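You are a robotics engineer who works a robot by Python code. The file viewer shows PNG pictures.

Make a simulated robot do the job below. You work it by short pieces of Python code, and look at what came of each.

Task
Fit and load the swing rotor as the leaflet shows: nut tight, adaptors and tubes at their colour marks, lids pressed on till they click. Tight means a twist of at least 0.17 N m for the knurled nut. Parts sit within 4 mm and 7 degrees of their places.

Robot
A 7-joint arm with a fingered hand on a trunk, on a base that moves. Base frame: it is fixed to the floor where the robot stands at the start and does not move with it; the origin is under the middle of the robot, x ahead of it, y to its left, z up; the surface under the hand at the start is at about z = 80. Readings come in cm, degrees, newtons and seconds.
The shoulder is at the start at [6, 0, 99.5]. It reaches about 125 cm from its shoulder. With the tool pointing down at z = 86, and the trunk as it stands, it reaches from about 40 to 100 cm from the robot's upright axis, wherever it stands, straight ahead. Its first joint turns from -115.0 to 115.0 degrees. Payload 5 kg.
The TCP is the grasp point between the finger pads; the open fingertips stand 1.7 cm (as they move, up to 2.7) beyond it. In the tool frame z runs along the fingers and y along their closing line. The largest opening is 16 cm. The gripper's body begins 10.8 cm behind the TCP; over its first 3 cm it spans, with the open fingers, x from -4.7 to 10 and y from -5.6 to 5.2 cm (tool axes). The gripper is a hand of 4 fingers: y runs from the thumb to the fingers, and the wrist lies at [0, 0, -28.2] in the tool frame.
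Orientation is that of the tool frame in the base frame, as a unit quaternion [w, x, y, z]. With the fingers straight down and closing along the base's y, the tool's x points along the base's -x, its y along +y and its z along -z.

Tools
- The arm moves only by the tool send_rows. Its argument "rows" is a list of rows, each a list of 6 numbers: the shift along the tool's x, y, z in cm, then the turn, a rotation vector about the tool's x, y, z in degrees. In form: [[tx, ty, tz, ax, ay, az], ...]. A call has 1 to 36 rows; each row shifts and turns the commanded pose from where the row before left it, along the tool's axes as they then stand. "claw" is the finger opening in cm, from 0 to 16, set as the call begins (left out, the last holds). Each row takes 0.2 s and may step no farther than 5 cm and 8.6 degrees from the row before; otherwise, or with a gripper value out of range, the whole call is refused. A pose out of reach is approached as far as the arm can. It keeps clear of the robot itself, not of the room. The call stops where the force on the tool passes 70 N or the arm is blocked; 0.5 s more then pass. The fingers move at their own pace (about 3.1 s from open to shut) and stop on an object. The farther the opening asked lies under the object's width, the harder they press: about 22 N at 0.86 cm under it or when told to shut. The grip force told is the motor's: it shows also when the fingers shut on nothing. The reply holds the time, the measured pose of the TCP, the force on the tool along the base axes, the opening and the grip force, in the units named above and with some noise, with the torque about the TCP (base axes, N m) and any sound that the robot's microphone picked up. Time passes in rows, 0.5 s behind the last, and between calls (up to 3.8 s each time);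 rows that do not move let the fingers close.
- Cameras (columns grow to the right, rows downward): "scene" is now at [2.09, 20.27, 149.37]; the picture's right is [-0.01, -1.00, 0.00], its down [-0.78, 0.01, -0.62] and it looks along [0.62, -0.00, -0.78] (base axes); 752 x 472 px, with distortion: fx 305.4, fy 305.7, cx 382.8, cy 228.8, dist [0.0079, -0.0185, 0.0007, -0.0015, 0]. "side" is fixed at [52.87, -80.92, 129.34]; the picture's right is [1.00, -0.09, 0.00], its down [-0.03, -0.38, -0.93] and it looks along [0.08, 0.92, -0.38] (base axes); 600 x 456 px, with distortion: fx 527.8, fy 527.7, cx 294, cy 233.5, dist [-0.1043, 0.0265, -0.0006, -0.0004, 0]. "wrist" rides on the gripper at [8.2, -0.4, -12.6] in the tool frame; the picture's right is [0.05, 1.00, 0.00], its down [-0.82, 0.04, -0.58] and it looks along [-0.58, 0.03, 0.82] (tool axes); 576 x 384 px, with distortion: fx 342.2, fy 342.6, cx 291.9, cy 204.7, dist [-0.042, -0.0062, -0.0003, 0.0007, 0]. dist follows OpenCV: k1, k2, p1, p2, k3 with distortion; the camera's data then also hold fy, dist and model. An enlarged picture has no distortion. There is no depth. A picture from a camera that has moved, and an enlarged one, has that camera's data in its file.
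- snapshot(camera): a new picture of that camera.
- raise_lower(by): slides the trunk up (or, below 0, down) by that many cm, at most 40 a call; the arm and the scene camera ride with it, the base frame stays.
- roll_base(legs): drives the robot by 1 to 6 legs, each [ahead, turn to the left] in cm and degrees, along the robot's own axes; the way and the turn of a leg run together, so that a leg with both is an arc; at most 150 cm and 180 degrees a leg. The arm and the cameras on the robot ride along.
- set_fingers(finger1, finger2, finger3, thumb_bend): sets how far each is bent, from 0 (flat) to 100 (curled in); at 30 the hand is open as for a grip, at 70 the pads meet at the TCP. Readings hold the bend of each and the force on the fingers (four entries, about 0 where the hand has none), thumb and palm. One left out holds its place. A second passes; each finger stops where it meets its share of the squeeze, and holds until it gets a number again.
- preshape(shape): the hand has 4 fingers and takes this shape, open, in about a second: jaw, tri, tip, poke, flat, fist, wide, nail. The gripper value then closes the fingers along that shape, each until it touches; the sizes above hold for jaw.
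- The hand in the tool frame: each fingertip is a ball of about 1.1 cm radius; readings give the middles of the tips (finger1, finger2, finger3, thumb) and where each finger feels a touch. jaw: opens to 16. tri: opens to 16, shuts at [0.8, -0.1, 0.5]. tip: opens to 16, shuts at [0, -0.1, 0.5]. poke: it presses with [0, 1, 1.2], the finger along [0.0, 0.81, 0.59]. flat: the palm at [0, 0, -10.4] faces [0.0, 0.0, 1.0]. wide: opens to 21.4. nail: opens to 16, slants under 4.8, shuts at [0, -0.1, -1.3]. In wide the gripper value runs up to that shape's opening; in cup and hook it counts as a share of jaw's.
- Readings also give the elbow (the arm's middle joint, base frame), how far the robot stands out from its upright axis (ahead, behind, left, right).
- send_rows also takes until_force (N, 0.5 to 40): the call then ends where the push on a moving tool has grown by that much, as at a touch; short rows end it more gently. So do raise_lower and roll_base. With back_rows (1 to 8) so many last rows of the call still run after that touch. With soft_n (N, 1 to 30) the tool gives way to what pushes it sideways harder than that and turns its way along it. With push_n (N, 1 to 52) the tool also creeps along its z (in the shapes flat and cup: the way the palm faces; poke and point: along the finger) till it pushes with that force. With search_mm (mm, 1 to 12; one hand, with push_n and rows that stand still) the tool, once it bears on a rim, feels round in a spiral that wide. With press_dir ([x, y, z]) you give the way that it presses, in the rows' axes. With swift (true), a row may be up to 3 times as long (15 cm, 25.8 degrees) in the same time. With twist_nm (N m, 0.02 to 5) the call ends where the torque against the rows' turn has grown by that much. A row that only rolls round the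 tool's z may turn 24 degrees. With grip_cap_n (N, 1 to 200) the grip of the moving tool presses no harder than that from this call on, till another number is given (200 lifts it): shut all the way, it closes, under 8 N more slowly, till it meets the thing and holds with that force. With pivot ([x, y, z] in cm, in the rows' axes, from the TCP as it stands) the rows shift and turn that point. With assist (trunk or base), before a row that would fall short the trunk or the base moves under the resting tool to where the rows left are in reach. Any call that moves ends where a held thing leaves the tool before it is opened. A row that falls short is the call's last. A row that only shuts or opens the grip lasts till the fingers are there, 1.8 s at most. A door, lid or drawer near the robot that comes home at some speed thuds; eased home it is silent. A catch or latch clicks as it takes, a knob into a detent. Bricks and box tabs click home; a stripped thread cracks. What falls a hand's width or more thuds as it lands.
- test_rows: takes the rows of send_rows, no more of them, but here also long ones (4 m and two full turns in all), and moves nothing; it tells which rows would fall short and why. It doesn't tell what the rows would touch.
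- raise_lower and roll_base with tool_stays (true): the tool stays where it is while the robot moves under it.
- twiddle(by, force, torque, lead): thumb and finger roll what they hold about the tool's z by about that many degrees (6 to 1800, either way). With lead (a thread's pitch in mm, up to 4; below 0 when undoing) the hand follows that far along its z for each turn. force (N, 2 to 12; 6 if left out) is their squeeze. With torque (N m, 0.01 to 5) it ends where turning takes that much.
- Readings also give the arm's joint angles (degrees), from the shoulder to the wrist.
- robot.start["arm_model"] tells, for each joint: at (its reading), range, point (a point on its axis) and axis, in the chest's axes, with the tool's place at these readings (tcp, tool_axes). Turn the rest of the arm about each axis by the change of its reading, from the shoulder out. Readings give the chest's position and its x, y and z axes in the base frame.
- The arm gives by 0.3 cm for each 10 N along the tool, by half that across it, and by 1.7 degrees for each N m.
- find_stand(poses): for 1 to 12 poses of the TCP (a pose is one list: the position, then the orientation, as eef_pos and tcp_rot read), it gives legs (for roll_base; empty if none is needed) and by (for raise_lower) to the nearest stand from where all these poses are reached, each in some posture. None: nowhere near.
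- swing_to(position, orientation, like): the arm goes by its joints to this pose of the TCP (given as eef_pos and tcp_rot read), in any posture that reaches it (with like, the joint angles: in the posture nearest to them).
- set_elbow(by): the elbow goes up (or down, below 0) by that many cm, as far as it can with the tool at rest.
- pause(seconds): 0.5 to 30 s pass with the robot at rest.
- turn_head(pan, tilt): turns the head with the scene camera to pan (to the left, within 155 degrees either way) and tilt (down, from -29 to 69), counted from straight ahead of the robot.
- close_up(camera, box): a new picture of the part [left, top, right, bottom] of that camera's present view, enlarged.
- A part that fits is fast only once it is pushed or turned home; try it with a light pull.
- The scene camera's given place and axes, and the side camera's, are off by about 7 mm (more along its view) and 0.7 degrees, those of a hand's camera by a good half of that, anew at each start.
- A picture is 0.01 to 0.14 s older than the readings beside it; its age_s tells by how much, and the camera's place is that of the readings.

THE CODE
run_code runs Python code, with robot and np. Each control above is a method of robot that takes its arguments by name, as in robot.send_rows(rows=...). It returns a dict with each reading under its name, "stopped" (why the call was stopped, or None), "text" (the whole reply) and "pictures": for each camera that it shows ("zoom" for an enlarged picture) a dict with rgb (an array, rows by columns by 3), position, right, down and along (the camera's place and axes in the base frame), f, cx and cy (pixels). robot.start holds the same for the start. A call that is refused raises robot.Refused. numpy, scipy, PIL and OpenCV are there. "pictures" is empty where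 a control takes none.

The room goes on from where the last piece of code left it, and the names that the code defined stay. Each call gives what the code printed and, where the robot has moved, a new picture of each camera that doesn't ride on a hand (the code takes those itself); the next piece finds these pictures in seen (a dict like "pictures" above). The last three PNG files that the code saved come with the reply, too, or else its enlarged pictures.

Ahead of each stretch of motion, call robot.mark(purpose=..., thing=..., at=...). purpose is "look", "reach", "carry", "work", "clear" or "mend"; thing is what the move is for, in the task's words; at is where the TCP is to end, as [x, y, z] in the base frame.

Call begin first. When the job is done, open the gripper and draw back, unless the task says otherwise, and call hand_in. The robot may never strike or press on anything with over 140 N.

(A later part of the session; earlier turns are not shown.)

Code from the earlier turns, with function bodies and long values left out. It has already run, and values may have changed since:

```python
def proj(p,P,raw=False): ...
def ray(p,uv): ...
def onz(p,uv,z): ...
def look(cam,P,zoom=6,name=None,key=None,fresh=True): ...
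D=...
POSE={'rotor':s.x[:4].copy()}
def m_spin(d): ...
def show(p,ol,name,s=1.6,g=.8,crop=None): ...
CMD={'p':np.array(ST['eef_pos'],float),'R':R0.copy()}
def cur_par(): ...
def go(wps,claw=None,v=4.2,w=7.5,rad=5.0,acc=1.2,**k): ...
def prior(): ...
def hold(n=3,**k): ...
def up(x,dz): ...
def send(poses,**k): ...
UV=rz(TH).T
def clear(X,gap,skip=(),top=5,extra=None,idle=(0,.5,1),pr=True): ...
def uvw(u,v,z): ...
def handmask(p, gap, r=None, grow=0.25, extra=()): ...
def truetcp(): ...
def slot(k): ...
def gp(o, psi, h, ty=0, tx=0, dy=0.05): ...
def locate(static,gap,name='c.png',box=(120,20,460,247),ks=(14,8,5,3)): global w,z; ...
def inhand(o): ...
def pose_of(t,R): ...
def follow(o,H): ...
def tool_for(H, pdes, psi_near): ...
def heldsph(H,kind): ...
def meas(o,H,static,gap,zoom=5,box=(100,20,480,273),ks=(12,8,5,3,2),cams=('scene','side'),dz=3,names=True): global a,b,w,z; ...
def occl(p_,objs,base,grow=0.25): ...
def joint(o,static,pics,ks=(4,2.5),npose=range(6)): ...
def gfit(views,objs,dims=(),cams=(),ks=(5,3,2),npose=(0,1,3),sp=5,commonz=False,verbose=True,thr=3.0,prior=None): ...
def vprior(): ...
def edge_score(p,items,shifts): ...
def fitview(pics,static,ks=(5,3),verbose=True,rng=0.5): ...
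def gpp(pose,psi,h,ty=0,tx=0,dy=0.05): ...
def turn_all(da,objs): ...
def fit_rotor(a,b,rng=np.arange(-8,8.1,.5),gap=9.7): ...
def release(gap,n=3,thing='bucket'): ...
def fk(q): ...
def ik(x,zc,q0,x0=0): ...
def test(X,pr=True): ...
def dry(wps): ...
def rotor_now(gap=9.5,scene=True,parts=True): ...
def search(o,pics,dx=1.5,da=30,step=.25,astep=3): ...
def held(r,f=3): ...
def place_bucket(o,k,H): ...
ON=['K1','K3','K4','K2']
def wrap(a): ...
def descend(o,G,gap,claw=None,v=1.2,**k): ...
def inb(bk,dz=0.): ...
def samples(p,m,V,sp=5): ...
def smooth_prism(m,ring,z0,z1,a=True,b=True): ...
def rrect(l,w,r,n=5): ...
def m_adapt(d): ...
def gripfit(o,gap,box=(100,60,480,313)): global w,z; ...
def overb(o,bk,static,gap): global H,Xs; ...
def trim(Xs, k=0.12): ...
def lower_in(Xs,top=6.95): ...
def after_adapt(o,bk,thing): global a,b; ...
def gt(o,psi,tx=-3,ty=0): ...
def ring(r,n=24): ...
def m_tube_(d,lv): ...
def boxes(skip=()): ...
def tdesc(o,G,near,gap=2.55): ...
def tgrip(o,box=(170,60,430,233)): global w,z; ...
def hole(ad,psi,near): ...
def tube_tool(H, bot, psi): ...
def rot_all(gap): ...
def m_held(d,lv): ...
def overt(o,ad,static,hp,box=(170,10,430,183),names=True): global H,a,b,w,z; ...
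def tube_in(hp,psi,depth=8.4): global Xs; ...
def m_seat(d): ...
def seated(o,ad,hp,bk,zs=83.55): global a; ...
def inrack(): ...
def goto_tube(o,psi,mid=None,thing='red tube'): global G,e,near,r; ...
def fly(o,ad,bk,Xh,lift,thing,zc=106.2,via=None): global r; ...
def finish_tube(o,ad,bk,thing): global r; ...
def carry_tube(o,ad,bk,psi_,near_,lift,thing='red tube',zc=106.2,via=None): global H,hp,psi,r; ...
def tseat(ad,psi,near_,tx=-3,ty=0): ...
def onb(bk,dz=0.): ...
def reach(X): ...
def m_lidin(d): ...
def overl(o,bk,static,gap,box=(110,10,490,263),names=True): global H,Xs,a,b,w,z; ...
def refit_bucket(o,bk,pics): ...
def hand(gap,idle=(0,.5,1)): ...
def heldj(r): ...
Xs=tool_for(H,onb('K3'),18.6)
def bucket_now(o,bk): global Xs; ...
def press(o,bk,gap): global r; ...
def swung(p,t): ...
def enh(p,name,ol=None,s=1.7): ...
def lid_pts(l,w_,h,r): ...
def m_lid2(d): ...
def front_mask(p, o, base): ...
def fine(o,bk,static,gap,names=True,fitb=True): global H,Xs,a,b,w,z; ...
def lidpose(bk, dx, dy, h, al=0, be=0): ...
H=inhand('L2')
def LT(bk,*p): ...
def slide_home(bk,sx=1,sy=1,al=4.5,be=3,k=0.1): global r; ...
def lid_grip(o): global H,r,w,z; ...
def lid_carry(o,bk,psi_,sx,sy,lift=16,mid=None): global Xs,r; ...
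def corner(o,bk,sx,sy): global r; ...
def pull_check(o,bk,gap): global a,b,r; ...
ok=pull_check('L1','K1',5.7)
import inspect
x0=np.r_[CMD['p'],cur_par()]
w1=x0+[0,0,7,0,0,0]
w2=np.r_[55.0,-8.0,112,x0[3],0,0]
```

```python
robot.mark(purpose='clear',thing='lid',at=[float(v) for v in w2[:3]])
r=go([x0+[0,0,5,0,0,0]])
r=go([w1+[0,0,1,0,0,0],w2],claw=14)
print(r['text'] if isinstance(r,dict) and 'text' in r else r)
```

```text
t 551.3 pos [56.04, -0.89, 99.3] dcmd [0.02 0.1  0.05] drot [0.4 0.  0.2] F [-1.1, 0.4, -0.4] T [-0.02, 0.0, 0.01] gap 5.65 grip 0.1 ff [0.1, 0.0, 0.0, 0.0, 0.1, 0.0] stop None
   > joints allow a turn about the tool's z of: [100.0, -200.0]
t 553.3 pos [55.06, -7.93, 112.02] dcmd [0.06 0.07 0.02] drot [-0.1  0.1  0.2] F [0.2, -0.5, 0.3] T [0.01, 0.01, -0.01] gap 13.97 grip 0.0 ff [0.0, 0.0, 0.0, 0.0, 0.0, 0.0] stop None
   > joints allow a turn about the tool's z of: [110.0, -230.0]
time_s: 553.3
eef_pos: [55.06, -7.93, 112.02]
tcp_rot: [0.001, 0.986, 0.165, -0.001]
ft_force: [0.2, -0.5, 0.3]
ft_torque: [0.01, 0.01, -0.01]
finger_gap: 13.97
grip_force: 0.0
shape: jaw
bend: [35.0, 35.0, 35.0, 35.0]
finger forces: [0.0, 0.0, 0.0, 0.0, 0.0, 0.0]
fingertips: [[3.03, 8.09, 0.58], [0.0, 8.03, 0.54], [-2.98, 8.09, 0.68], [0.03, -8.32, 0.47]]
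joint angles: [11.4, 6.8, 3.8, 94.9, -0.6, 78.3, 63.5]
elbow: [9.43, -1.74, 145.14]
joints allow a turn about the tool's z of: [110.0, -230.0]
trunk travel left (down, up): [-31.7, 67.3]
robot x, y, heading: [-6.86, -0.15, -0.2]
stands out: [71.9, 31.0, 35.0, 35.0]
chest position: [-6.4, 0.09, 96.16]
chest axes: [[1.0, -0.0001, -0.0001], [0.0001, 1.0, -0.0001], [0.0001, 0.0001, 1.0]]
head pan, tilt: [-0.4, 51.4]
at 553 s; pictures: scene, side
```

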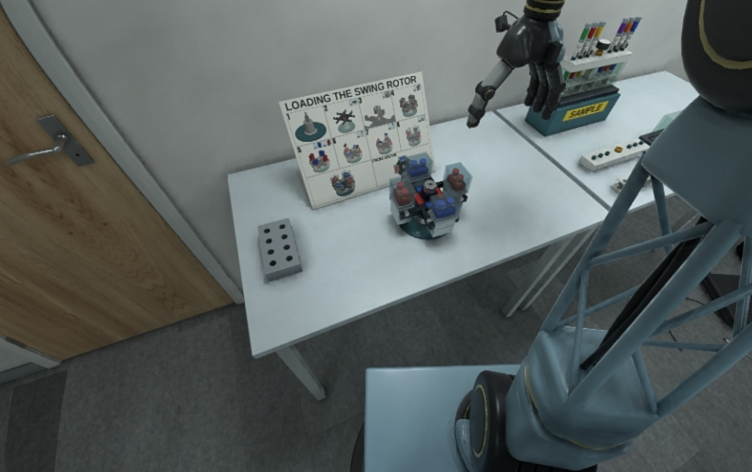

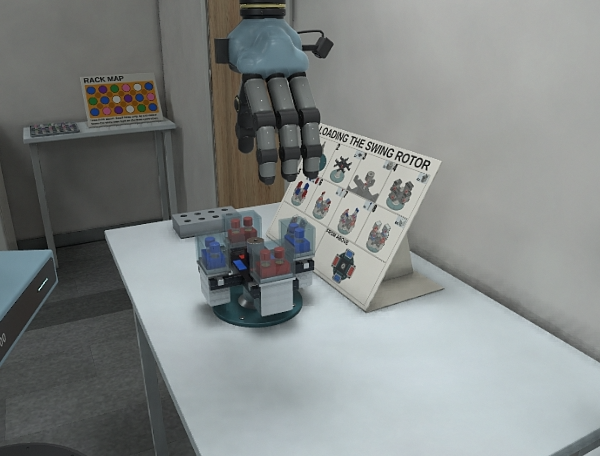

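```python
from PIL import Image
import cv2
def sv(p,name,s=1.6):
    a=p['rgb']; Image.fromarray(cv2.resize(a,None,fx=s,fy=s,interpolation=cv2.INTER_CUBIC)).save(name)
p1=robot.close_up(camera='side',box=[180,195,340,335])['pictures']['zoom']
p2=robot.close_up(camera='scene',box=[370,145,490,245])['pictures']['zoom']
p3=robot.close_up(camera='scene',box=[270,65,440,215])['pictures']['zoom']
sv(p1,'a.png',2.0); sv(p2,'b.png',1.8); sv(p3,'c.png',2.2)
print(p1['rgb'].shape,p2['rgb'].shape,p3['rgb'].shape)
```

```text
(453, 600, 3) (472, 752, 3) (472, 752, 3)
at 553 s; pictures: a.png, b.png, c.png
```

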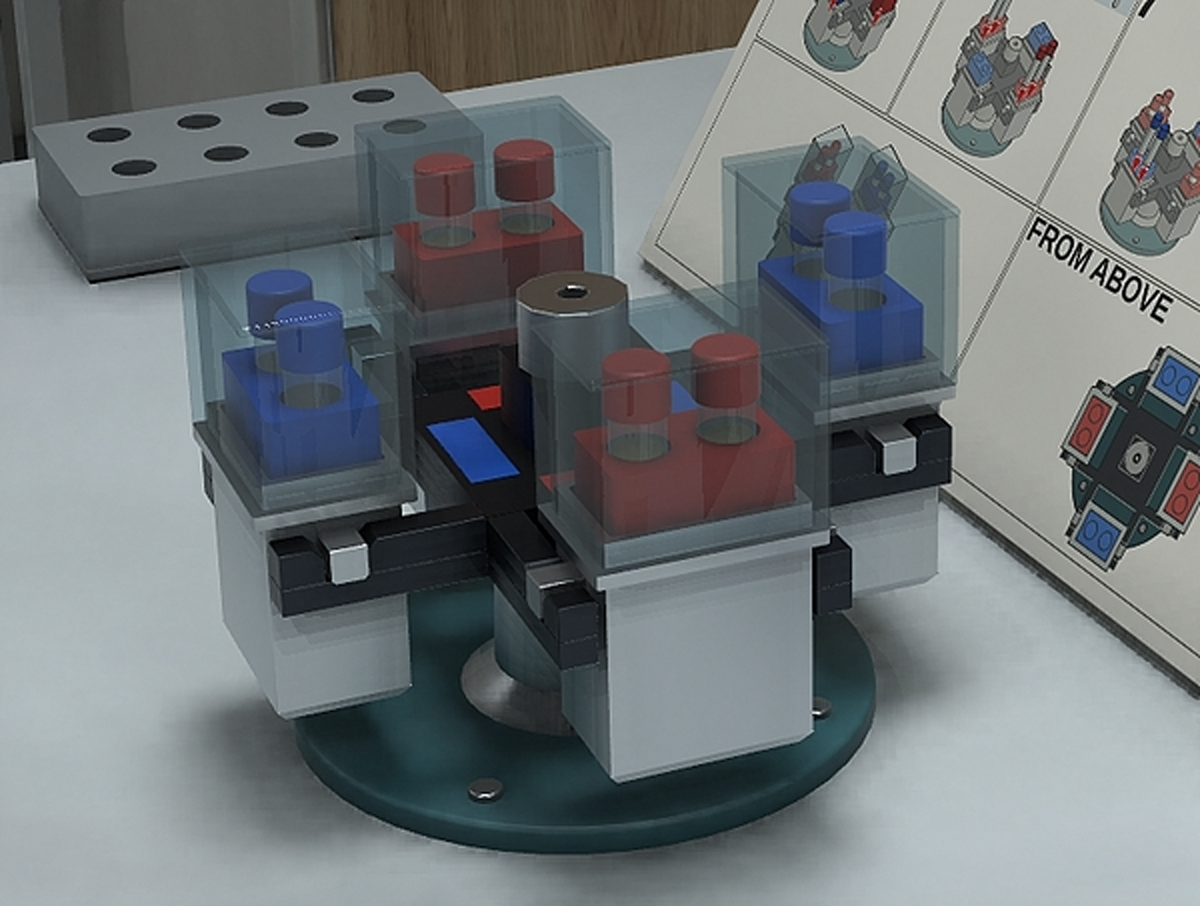

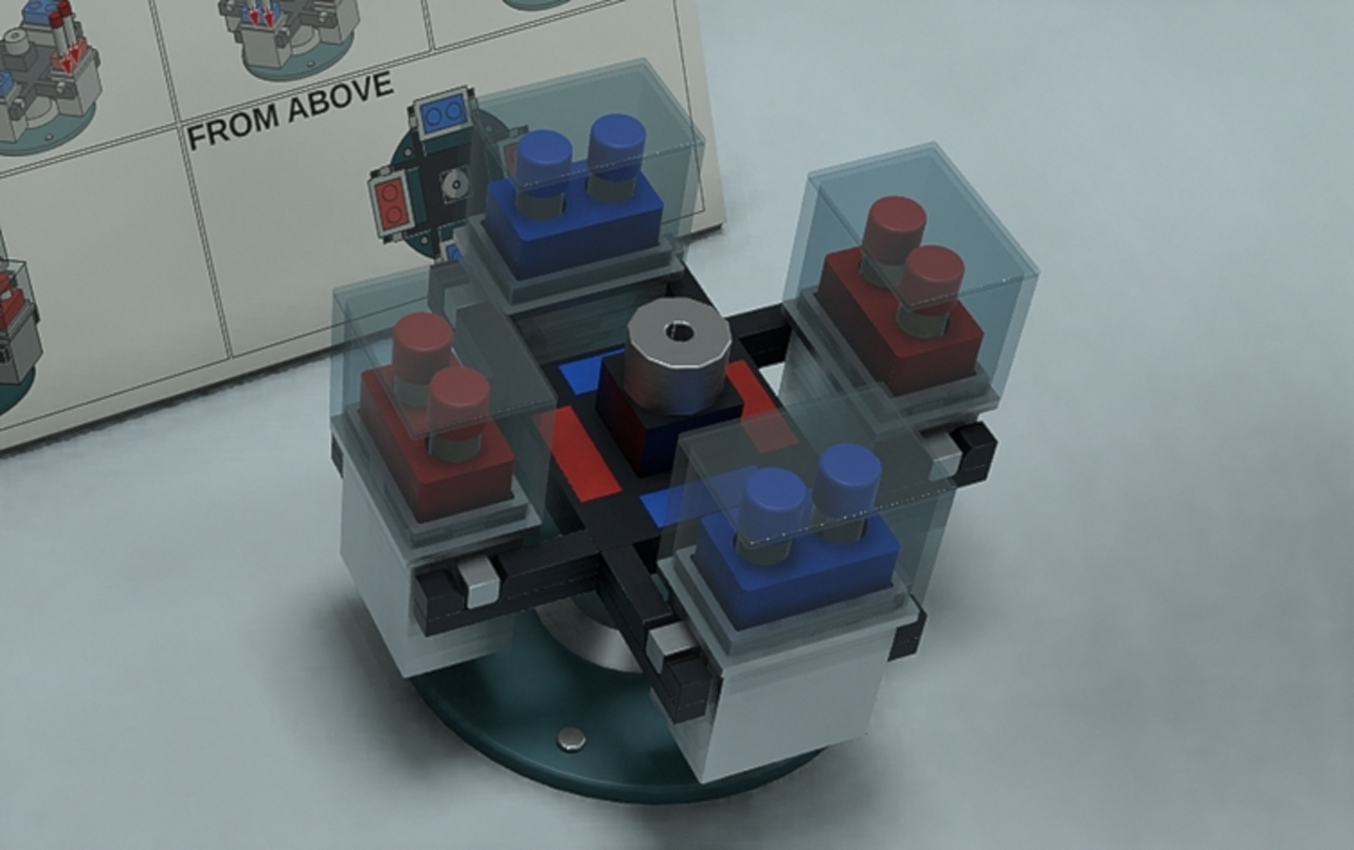

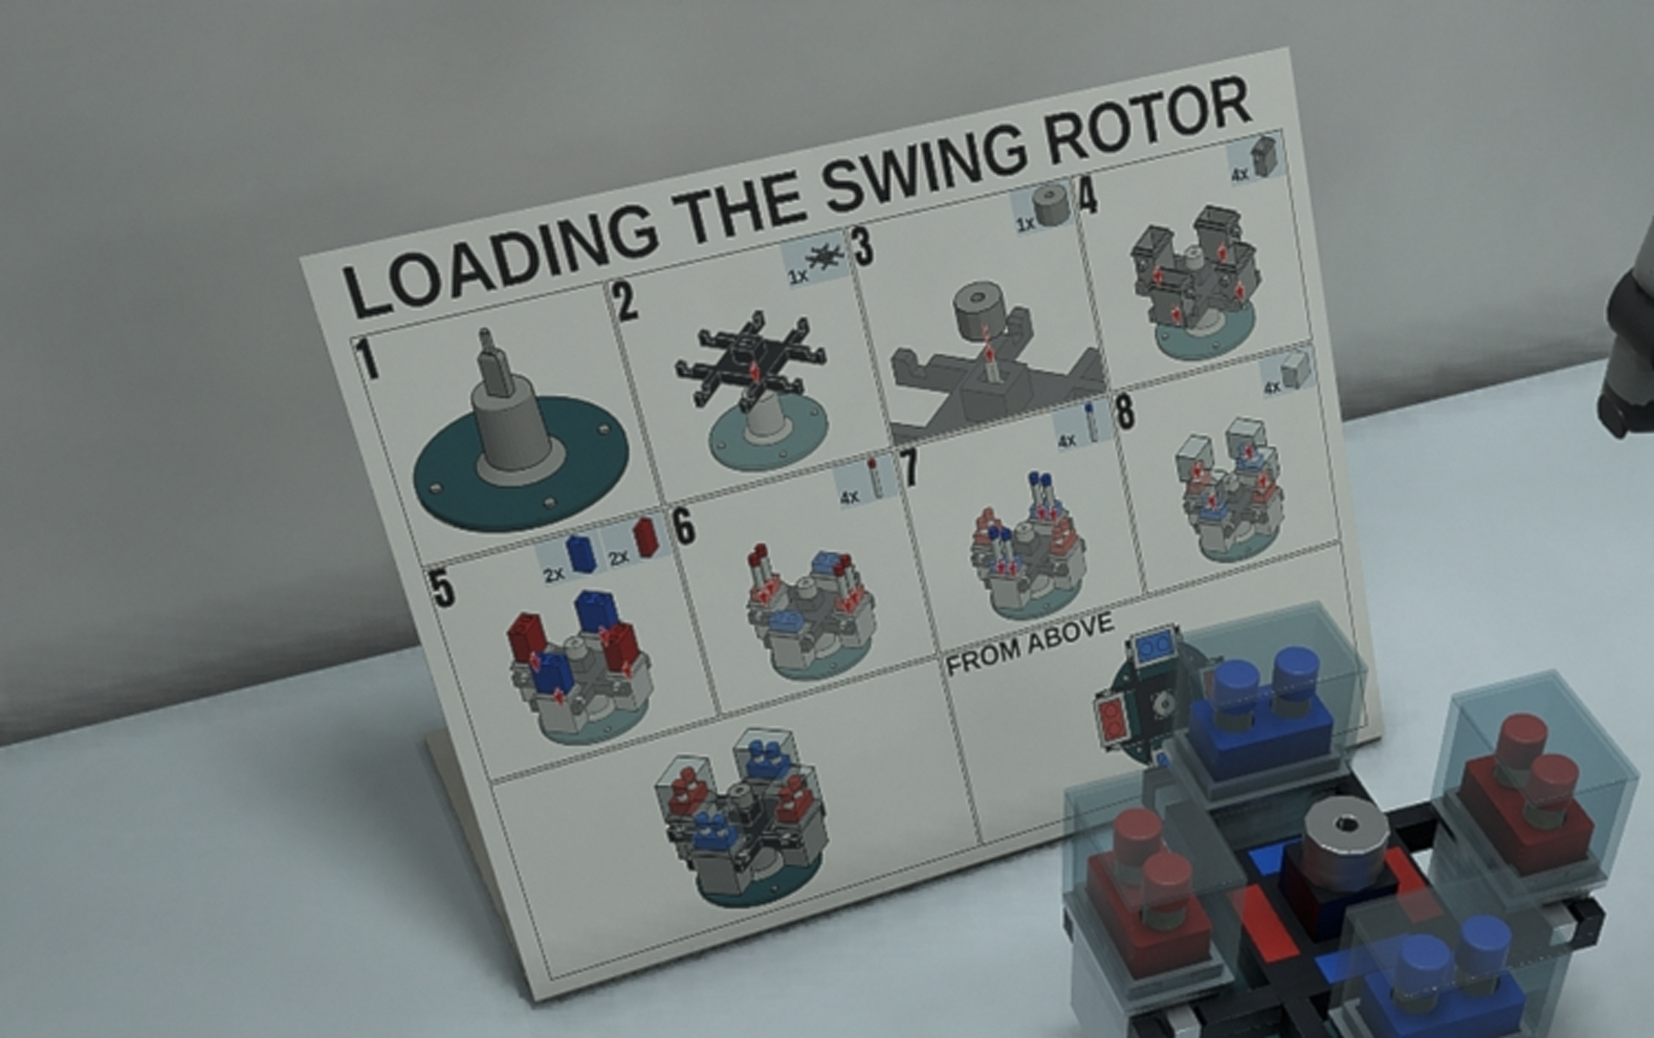

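```python
old={k:np.array(v).copy() for k,v in POSE.items()}
try:
    rotor_now(14)
except Exception as e:
    print('err',repr(e))
for k in ['rotor','nut','K1','K2','K3','K4','L1','L2','L3','L4']:
    print(k,np.round(POSE[k],2),np.round(np.array(POSE[k])-old[k],2))
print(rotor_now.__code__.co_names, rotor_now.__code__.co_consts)
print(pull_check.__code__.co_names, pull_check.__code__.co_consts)
```

```text
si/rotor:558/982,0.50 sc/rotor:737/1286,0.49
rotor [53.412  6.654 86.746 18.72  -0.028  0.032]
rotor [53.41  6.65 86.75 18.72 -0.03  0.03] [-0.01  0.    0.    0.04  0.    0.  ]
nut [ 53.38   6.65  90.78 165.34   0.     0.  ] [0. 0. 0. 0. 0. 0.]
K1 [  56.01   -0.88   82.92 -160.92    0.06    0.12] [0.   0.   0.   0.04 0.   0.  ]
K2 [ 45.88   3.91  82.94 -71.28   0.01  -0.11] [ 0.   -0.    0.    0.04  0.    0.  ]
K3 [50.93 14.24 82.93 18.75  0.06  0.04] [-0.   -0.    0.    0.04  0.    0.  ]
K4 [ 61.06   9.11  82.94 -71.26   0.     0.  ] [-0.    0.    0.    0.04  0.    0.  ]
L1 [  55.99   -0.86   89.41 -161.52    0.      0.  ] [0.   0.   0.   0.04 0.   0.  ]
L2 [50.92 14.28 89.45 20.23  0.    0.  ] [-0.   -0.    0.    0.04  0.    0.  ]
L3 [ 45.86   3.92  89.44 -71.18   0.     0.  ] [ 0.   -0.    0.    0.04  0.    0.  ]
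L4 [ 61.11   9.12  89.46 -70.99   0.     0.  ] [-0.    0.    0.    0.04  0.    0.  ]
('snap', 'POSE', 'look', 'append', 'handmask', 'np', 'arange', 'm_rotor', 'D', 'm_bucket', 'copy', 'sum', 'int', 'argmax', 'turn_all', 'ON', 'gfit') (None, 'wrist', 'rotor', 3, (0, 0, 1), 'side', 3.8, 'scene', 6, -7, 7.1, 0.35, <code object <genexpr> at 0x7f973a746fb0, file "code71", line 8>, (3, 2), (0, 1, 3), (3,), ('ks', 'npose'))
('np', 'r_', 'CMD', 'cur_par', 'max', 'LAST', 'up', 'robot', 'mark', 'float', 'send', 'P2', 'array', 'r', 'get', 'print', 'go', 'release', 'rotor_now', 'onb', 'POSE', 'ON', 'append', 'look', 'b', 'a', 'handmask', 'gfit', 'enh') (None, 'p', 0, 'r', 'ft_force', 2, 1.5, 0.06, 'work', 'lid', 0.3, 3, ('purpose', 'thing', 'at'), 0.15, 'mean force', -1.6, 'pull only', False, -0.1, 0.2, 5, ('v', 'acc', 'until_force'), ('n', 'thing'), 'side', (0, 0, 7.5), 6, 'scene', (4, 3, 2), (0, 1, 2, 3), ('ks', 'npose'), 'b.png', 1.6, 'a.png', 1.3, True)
at 553 s; pictures: 1253_zoom.png, 1255_zoom.png
```

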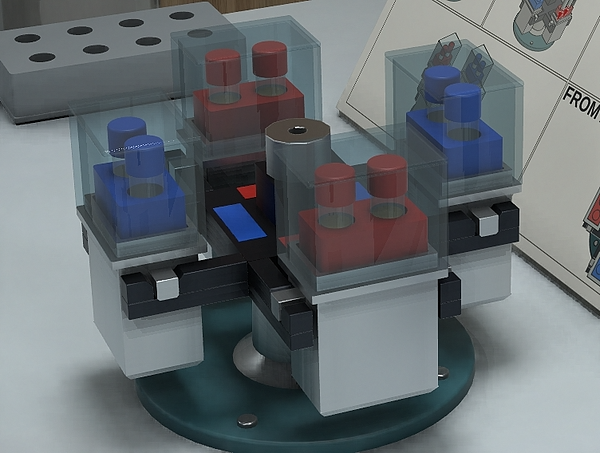

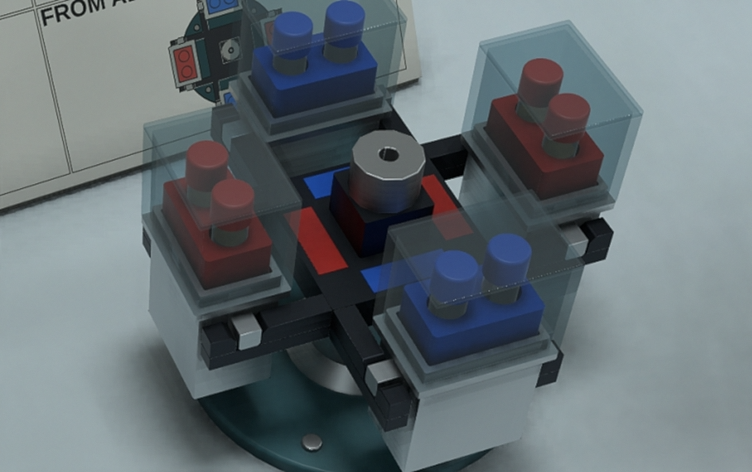

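```python
print(ON)
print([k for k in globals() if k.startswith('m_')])
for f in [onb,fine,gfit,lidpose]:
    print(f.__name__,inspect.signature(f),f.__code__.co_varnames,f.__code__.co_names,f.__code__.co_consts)
import dis,io
s=io.StringIO(); dis.dis(pull_check,file=s); t=s.getvalue().splitlines()
i=[j for j,l in enumerate(t) if 'rotor_now' in l][0]
print('\n'.join(' '.join(l.split()[-2:]) if '(' in l else ' '.join(l.split()[-2:]) for l in t[i:]).replace('\n',' | '))
```

```text
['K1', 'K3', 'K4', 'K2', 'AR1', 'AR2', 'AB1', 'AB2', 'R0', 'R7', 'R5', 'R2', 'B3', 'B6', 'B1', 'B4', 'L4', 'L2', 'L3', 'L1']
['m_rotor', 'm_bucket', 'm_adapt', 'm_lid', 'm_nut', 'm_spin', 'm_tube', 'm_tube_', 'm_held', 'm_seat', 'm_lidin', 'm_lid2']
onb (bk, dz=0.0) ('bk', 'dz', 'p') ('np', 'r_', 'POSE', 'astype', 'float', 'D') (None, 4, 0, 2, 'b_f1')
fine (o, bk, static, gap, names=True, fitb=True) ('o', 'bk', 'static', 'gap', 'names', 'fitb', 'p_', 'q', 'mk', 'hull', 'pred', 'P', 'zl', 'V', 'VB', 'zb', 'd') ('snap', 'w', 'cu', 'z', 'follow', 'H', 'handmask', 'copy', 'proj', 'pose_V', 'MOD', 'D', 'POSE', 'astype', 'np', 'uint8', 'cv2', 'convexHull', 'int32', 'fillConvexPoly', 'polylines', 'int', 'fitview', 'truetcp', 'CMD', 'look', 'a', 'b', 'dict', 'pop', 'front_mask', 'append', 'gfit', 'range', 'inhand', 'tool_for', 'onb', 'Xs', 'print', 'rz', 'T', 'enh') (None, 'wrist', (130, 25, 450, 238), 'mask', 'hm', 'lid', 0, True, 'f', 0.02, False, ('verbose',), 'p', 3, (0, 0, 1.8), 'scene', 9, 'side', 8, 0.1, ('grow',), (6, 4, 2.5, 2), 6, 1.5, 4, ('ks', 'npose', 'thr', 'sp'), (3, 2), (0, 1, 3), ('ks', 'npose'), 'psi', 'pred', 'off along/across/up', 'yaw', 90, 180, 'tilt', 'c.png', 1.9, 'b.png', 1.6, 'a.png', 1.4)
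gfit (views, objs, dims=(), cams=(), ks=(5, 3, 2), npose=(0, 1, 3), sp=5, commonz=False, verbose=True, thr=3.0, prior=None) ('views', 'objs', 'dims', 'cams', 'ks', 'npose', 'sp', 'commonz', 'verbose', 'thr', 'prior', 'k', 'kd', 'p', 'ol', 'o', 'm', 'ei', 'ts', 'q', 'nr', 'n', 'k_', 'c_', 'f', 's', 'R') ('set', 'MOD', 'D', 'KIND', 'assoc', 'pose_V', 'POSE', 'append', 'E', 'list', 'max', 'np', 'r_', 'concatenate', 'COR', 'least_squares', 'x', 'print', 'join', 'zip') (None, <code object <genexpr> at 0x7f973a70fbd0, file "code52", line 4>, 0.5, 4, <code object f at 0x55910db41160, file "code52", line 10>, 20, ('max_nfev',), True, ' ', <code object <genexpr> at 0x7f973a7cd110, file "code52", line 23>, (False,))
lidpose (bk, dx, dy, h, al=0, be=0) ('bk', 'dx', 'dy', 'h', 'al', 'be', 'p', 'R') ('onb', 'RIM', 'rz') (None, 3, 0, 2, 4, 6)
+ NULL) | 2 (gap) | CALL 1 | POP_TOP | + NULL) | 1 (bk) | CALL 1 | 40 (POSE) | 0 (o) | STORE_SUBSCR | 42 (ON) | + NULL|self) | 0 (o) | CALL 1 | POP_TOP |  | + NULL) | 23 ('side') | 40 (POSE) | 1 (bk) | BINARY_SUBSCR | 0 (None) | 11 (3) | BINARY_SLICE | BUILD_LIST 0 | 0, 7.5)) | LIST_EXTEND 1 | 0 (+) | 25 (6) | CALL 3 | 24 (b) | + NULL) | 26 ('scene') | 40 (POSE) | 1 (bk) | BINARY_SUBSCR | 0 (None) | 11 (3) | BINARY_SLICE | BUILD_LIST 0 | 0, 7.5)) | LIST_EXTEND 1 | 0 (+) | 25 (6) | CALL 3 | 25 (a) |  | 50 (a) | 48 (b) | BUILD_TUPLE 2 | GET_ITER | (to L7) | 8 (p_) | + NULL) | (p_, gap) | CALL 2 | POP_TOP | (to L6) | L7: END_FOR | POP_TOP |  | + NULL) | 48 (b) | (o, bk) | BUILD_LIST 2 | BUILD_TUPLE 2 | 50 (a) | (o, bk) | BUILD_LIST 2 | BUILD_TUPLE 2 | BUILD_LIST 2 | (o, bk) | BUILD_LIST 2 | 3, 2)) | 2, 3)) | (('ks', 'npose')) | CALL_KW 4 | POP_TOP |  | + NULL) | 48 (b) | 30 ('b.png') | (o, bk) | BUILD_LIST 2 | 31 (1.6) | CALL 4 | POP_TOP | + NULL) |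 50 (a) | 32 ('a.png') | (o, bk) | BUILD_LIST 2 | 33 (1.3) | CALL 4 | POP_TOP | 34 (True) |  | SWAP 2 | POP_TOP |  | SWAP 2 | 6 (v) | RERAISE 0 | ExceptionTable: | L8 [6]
at 553 s; pictures: none, as the robot has not moved
```

```python
old={k:np.array(v).copy() for k,v in POSE.items()}
for o,bk in [('L1','K1'),('L3','K2'),('L2','K3'),('L4','K4')]:
    b=look('side',POSE[bk][:3]+[0,0,7.5],6); a=look('scene',POSE[bk][:3]+[0,0,7.5],6)
    for p_ in (a,b): handmask(p_,14)
    gfit([(b,[o,bk]),(a,[o,bk])],[o,bk],ks=(4,3,2),npose=(0,1,2,3))
    print('  lid over bucket',np.round(POSE[o][:3]-POSE[bk][:3],2))
b=look('side',POSE['nut'][:3]+[0,0,1.5],12); a=look('scene',POSE['nut'][:3]+[0,0,1.5],12)
gfit([(b,['nut']),(a,['nut'])],['nut'],ks=(4,3,2),npose=(0,1,2,3))
print('nut change',np.round(POSE['nut']-old['nut'],2))
enh(b,'b.png',['nut'],1.5); enh(a,'a.png',['nut'],1.3)
```

```text
si/L1:162/183,0.40 si/K1:385/549,0.25 sc/L1:113/115,0.44 sc/K1:229/375,0.43
L1 [  56.028   -0.872   89.461 -159.801    0.       0.   ]
K1 [  56.01    -0.88    82.934 -160.99     0.055    0.122]
  lid over bucket [0.02 0.01 6.53]
si/L3:130/161,0.15 si/K2:356/466,0.31 sc/L3:113/125,0.94 sc/K2:327/409,0.55
L3 [ 45.853   3.931  89.43  -71.181   0.      0.   ]
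K2 [ 45.879   3.918  82.929 -71.259   0.005  -0.106]
  lid over bucket [-0.03  0.01  6.5 ]
si/L2:145/158,0.39 si/K3:212/499,0.35 sc/L2:108/116,0.33 sc/K3:290/398,0.43
L2 [50.926 14.251 89.483 19.539  0.     0.   ]
K3 [50.942 14.258 82.92  18.895  0.063  0.041]
  lid over bucket [-0.02 -0.01  6.56]
si/L4:144/156,0.27 si/K4:252/465,0.25 sc/L4:95/112,0.51 sc/K4:218/368,0.32
L4 [ 61.073   9.116  89.494 -70.375   0.      0.   ]
K4 [ 61.101   9.136  82.935 -71.385   0.      0.   ]
  lid over bucket [-0.03 -0.02  6.56]
si/nut:117/160,0.93 sc/nut:118/128,0.26
nut [ 53.415   6.682  90.771 165.243   0.      0.   ]
nut change [ 0.04  0.04 -0.   -0.09  0.    0.  ]
at 553 s; pictures: b.png, a.png
```

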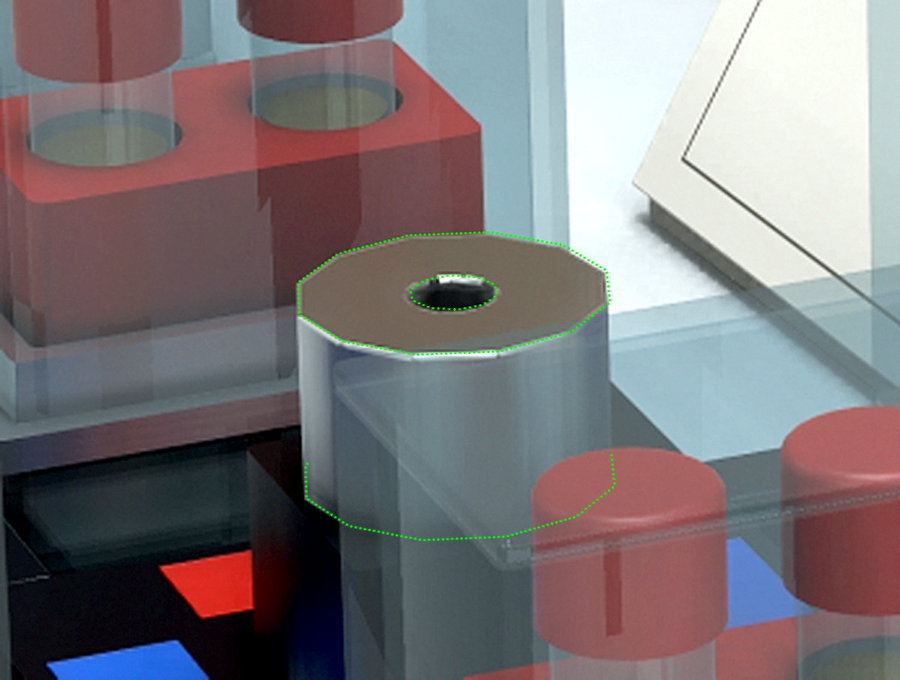

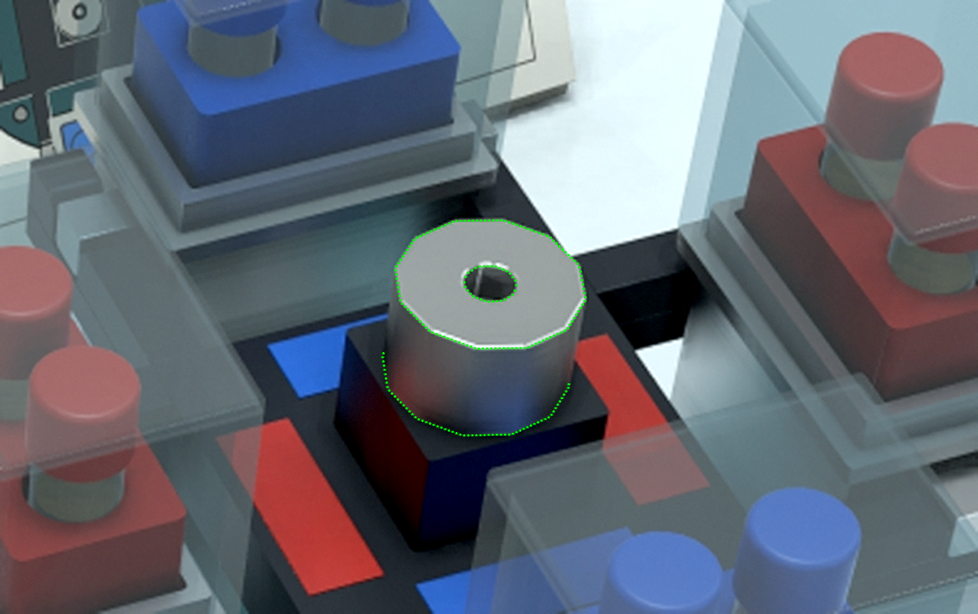

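```python
print({k:(round(float(v),3) if np.isscalar(v) else v) for k,v in D.items()})
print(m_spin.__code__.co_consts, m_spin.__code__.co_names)
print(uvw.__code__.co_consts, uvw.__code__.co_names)
sp=POSE['spin']; c=sp[:2]; ro=POSE['rotor']
def R2(a): a=np.radians(a); return np.array([[np.cos(a),-np.sin(a)],[np.sin(a),np.cos(a)]])
parts=[k for k in ON]
for k in parts:
    q=R2(-ro[3])@(POSE[k][:2]-ro[:2]); s=R2(-sp[3])@(POSE[k][:2]-c)
    print(k,'rotor frame',np.round(q,2),'spindle frame',np.round(s,2))
```

```text
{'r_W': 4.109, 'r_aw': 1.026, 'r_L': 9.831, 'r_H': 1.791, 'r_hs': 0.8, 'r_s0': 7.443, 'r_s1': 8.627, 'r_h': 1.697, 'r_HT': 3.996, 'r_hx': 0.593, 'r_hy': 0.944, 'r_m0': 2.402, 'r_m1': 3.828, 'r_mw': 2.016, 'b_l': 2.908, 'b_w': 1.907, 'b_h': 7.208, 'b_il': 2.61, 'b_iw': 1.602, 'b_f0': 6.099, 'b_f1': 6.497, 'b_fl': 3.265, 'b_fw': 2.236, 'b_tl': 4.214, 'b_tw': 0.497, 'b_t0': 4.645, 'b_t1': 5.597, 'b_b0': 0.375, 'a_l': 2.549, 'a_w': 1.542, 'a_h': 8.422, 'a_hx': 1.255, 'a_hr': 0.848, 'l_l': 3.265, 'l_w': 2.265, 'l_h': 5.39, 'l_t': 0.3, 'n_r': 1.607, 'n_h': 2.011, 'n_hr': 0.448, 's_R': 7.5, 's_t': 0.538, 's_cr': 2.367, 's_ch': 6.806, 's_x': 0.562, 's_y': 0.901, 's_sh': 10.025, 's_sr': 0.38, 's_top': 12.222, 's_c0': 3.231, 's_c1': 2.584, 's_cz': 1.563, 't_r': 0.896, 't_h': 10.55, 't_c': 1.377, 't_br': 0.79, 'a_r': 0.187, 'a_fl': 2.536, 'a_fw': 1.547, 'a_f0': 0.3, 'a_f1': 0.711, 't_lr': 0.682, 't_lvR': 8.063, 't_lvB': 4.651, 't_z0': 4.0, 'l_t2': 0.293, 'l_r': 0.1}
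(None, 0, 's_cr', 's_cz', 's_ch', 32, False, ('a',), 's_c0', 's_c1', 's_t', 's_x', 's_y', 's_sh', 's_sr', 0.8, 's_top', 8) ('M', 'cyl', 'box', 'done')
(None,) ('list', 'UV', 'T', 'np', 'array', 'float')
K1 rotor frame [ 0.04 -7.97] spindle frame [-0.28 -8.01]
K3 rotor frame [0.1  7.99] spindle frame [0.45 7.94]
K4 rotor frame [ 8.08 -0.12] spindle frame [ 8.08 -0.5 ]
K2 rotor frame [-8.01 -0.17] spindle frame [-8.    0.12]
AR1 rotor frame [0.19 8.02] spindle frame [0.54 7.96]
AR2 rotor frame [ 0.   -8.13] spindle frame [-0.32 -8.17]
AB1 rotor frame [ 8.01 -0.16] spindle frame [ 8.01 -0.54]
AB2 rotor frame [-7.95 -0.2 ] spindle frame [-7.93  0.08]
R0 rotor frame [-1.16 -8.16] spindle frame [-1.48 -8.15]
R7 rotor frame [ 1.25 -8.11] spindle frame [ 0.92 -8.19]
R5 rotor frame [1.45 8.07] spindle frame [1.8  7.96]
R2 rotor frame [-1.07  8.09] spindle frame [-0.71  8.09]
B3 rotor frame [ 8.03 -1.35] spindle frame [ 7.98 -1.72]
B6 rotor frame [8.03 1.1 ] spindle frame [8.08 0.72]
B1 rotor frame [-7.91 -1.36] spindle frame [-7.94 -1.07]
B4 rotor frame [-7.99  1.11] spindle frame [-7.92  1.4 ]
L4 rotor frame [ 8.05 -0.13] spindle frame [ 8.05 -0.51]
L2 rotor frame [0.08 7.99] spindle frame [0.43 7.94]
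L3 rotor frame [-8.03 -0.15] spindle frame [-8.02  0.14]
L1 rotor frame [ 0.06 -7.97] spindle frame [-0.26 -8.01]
at 553 s; pictures: none, as the robot has not moved
```

```python
print(UV, np.degrees(np.arctan2(UV[1,0],UV[0,0])), np.degrees(np.arctan2(UV[0,1],UV[0,0])))
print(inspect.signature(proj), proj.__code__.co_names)
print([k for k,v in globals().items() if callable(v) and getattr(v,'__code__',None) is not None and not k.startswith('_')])
b=look('side',np.r_[sp[:2],80.5],6); a=look('scene',np.r_[sp[:2],80.5],6)
enh(b,'b.png',['spin'],2.0); enh(a,'a.png',['spin'],1.6)
```

```text
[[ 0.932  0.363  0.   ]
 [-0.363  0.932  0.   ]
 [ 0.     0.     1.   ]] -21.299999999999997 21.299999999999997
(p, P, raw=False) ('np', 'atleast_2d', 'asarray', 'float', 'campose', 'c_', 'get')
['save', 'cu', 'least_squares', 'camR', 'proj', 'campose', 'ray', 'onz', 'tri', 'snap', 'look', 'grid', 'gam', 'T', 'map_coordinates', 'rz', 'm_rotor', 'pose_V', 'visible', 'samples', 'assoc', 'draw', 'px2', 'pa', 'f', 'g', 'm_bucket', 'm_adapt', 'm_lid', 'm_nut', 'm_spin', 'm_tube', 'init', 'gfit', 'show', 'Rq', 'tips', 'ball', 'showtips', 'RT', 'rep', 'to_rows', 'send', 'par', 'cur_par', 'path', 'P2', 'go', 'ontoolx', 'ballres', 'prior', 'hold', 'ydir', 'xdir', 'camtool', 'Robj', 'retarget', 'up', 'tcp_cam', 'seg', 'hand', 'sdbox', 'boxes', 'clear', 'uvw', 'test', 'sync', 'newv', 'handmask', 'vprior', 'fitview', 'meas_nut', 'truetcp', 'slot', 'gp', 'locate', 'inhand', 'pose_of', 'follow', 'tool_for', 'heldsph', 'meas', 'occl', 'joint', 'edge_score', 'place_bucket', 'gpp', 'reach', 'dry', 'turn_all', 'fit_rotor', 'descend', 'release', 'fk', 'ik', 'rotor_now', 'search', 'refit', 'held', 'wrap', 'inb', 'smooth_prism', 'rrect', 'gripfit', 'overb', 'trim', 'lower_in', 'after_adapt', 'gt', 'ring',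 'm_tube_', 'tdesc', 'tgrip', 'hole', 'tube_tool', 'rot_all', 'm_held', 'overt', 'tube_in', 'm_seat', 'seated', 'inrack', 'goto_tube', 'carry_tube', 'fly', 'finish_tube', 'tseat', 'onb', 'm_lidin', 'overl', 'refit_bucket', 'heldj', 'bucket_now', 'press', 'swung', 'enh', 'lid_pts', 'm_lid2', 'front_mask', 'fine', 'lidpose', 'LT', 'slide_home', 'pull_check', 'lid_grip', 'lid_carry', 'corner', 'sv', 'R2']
at 553 s; pictures: b.png, a.png
```

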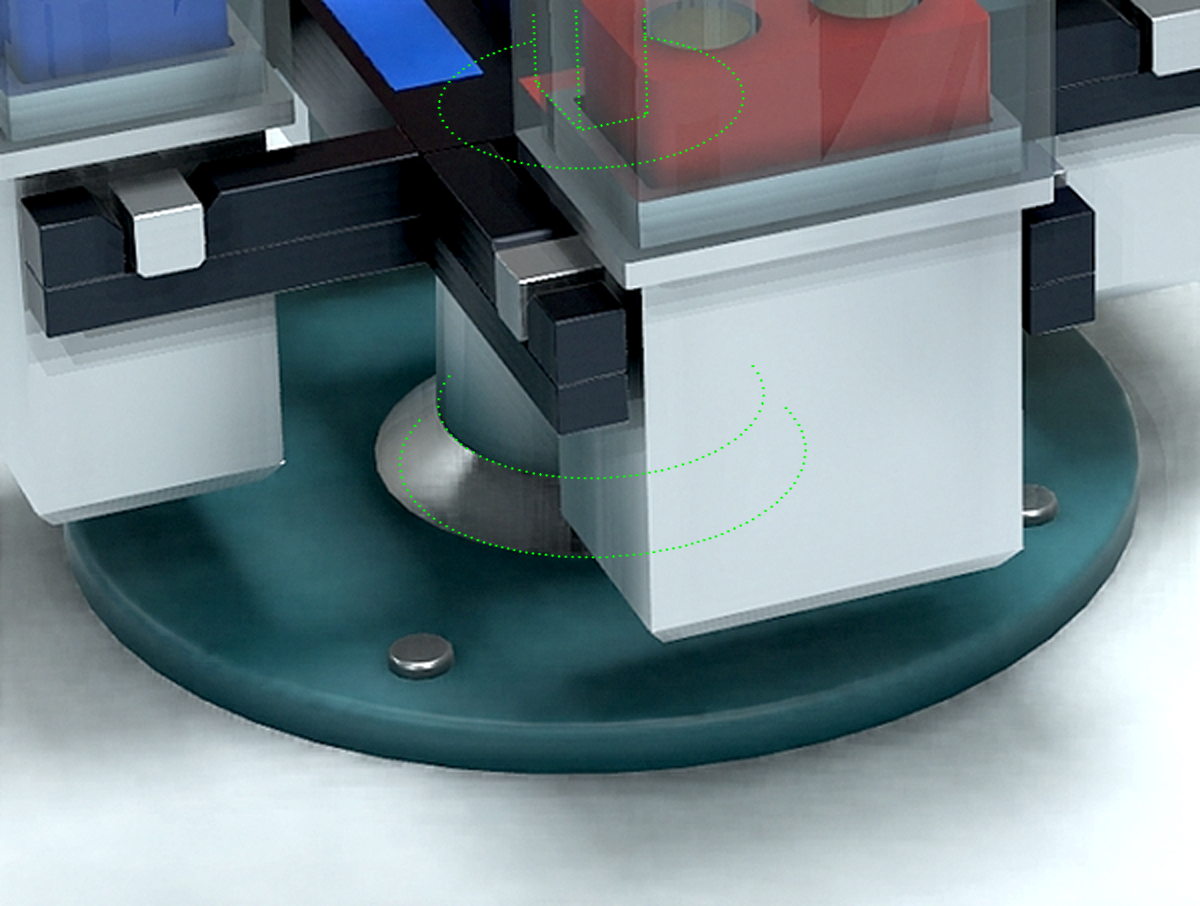

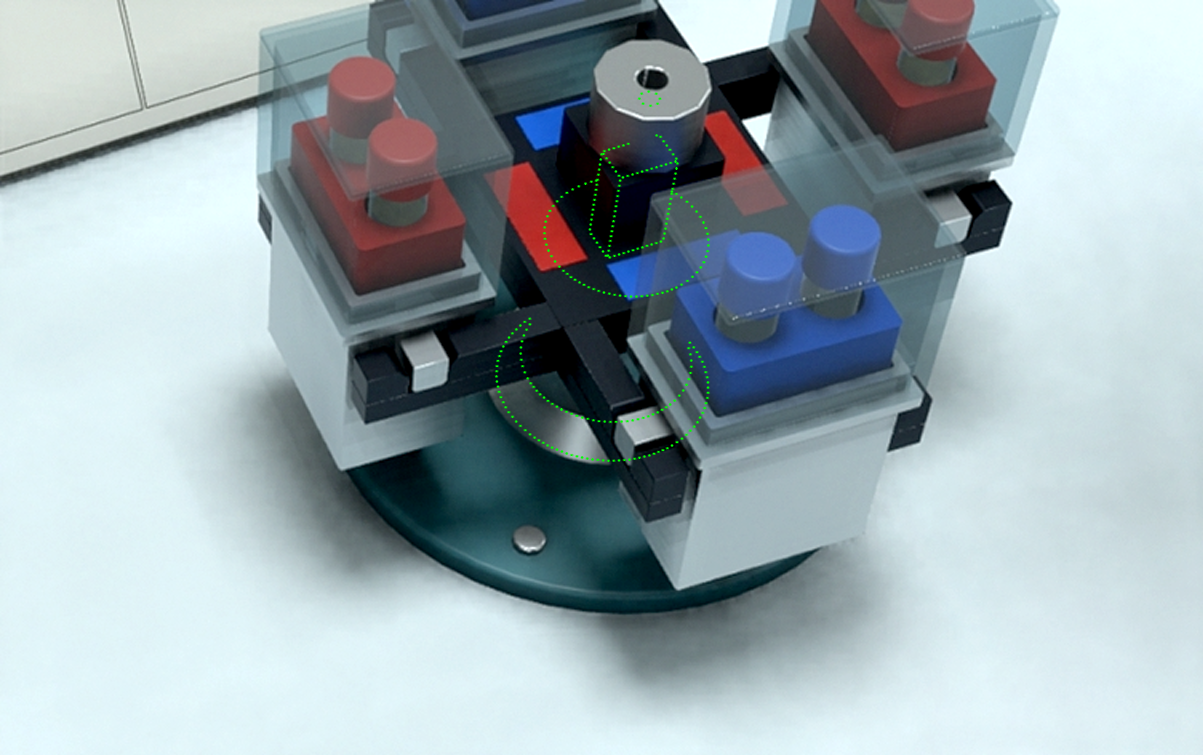

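```python
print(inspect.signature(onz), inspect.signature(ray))
for z in (80.6,80.7):
    P=[]
    for p_,uv,s in [(b,(421,649),2.0),(b,(1026,499),2.0),(a,(529,537),1.6)]:
        q=onz(p_,(np.array(uv)+0.5)/s-0.5,z); q=np.ravel(q); P.append(q)
        for cc in (sp[:2],POSE['nut'][:2]):
            d=q[:2]-cc; print(z,np.round(q,2),'r %.2f ang %.2f mod90-45: %.2f'%(np.linalg.norm(d),np.degrees(np.arctan2(d[1],d[0])),(np.degrees(np.arctan2(d[1],d[0]))-45)%90))
    d=P[1]-P[0]; print('chord',np.degrees(np.arctan2(d[1],d[0])),np.linalg.norm(d))
    d=P[2]-P[0]; print('chord',np.degrees(np.arctan2(d[1],d[0]))-90,np.linalg.norm(d))
```

```text
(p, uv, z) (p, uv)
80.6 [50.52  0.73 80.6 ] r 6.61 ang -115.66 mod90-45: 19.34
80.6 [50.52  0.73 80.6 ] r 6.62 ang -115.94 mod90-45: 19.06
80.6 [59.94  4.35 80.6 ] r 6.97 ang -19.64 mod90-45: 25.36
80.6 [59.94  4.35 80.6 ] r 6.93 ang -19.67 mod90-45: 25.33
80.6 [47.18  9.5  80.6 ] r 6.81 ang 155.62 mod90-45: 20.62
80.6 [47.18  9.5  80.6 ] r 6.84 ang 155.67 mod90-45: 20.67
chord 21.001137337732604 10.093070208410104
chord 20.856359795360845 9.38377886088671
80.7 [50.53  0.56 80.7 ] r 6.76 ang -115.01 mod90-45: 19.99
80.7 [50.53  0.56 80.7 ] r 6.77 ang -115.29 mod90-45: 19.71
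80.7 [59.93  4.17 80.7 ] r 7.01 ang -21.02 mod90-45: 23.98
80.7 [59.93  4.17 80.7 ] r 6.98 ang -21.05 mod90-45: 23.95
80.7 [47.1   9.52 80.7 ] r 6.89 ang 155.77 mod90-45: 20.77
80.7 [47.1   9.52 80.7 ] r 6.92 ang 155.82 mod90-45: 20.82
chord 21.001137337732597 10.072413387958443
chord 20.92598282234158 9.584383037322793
at 553 s; pictures: none, as the robot has not moved
```

```python
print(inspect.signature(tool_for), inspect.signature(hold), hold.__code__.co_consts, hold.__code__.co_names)
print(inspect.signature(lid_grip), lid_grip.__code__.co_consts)
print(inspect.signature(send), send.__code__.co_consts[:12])
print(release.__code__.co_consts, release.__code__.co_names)
xg=np.array([56.03,-0.88,94.3,-161.0,-1.96,0.0])
wa=xg+[0,0,6,0,0,0]
print(dry([wa,xg]))
xn=np.r_[CMD['p'],cur_par()]
for f in (0.5,0.75,1): clear(xn+(wa-xn)*f,14-(14-5.7)*f,top=3)
for dz in (3,1.5,0): clear(up(xg,dz),5.7,top=4)
clear(xg,5.7,top=6,skip=('L1',))
print(POSE['L1'],POSE['K1'])
```

```text
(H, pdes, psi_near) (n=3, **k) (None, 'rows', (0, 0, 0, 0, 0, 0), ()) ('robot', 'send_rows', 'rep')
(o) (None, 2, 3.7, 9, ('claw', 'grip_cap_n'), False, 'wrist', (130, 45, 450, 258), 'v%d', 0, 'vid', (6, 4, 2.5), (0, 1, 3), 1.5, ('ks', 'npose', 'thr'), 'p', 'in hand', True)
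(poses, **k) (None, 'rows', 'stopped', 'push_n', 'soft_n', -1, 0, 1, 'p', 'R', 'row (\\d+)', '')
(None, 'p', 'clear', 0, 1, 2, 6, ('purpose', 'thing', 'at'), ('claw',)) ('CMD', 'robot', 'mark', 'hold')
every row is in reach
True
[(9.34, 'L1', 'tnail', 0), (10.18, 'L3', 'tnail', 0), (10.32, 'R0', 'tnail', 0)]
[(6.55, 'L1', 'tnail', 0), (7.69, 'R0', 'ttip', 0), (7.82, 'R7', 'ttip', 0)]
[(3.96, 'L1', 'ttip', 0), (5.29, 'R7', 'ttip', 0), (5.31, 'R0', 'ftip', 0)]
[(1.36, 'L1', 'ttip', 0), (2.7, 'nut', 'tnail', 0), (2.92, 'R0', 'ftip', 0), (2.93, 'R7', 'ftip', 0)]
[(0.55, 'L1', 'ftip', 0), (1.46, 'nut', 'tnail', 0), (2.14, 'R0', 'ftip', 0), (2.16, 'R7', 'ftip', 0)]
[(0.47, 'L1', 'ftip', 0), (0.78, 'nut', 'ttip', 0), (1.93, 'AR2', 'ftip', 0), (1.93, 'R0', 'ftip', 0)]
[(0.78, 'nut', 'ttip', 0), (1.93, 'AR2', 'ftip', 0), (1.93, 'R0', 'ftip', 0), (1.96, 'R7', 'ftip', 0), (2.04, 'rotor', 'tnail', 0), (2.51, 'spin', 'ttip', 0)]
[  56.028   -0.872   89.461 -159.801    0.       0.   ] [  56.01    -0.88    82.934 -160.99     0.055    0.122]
at 553 s; pictures: scene, side
```

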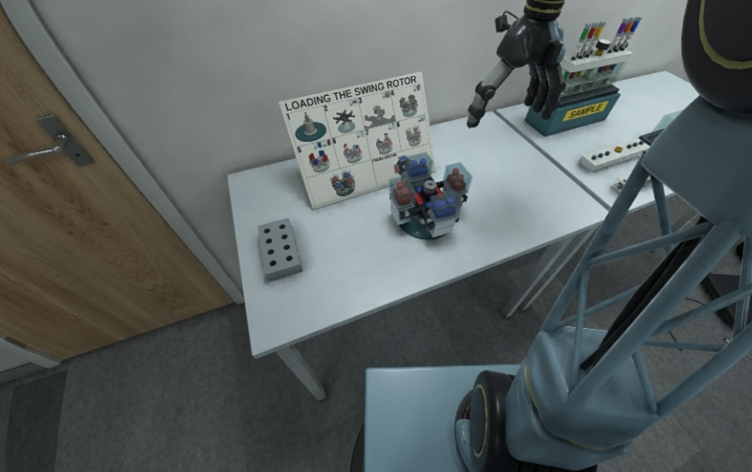

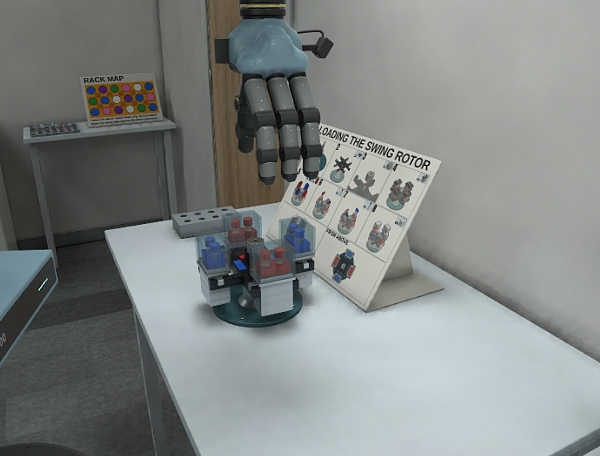

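```python
xg=np.array([56.03,-0.96,94.35,-161.0,-1.96,0.0]); wa=up(xg,3.5)
robot.mark(purpose='mend',thing='rotor',at=[float(v) for v in xg[:3]])
r=go([up(xg,8),wa],claw=5.7,v=2.6)
print(r['finger_gap'])
assert r['finger_gap']<6.2 and not r['stopped']
r=go([xg],v=0.8,until_force=4)
assert not r['stopped']
r=hold(3,claw=3.7,grip_cap_n=9)
rotor_now(4.6)
```

```text
t 555.6 pos [56.03, -0.95, 97.87] dcmd [0.   0.01 0.02] drot [-0. -0.  0.] F [1.3, -0.1, -0.6] T [0.05, 0.05, 0.04] gap 5.92 grip 4.0 ff [0.1, 0.0, 0.1, 0.1, 0.0, 0.0] stop None
   > joints allow a turn about the tool's z of: [100.0, -190.0]
5.92
t 557.5 pos [56.03, -0.76, 94.23] dcmd [ 0.    0.2  -0.12] drot [-0.   0.1 -0. ] F [-0.3, -0.1, 0.4] T [0.04, 0.0, 0.01] gap 5.76 grip 0.1 ff [0.0, 0.0, 0.0, 0.1, 0.0, 0.0] stop None
   > joints allow a turn about the tool's z of: [100.0, -170.0]
t 558.8 pos [56.0, -0.74, 94.23] dcmd [-0.03  0.22 -0.12] drot [-0. -0.  0.] F [-0.6, 0.4, 0.7] T [-0.02, 0.02, -0.01] gap 4.12 grip 9.2 ff [2.9, 2.6, 2.3, 0.0, 7.7, 0.0] stop None
   > mean force: [0.18, 0.01, 0.19]
   > touch: [[3.02, 2.31, 0.57], [0.05, 2.15, 0.64], [-3.07, 2.21, 0.62], [0.03, -2.25, 0.41]]
   > joints allow a turn about the tool's z of: [100.0, -170.0]
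si/rotor:467/733,0.59 sc/rotor:682/1260,0.52
rotor [53.425  6.643 86.746 18.663 -0.028  0.032]
at 559 s; pictures: scene, side, 1287_zoom.png, 1289_zoom.png
```

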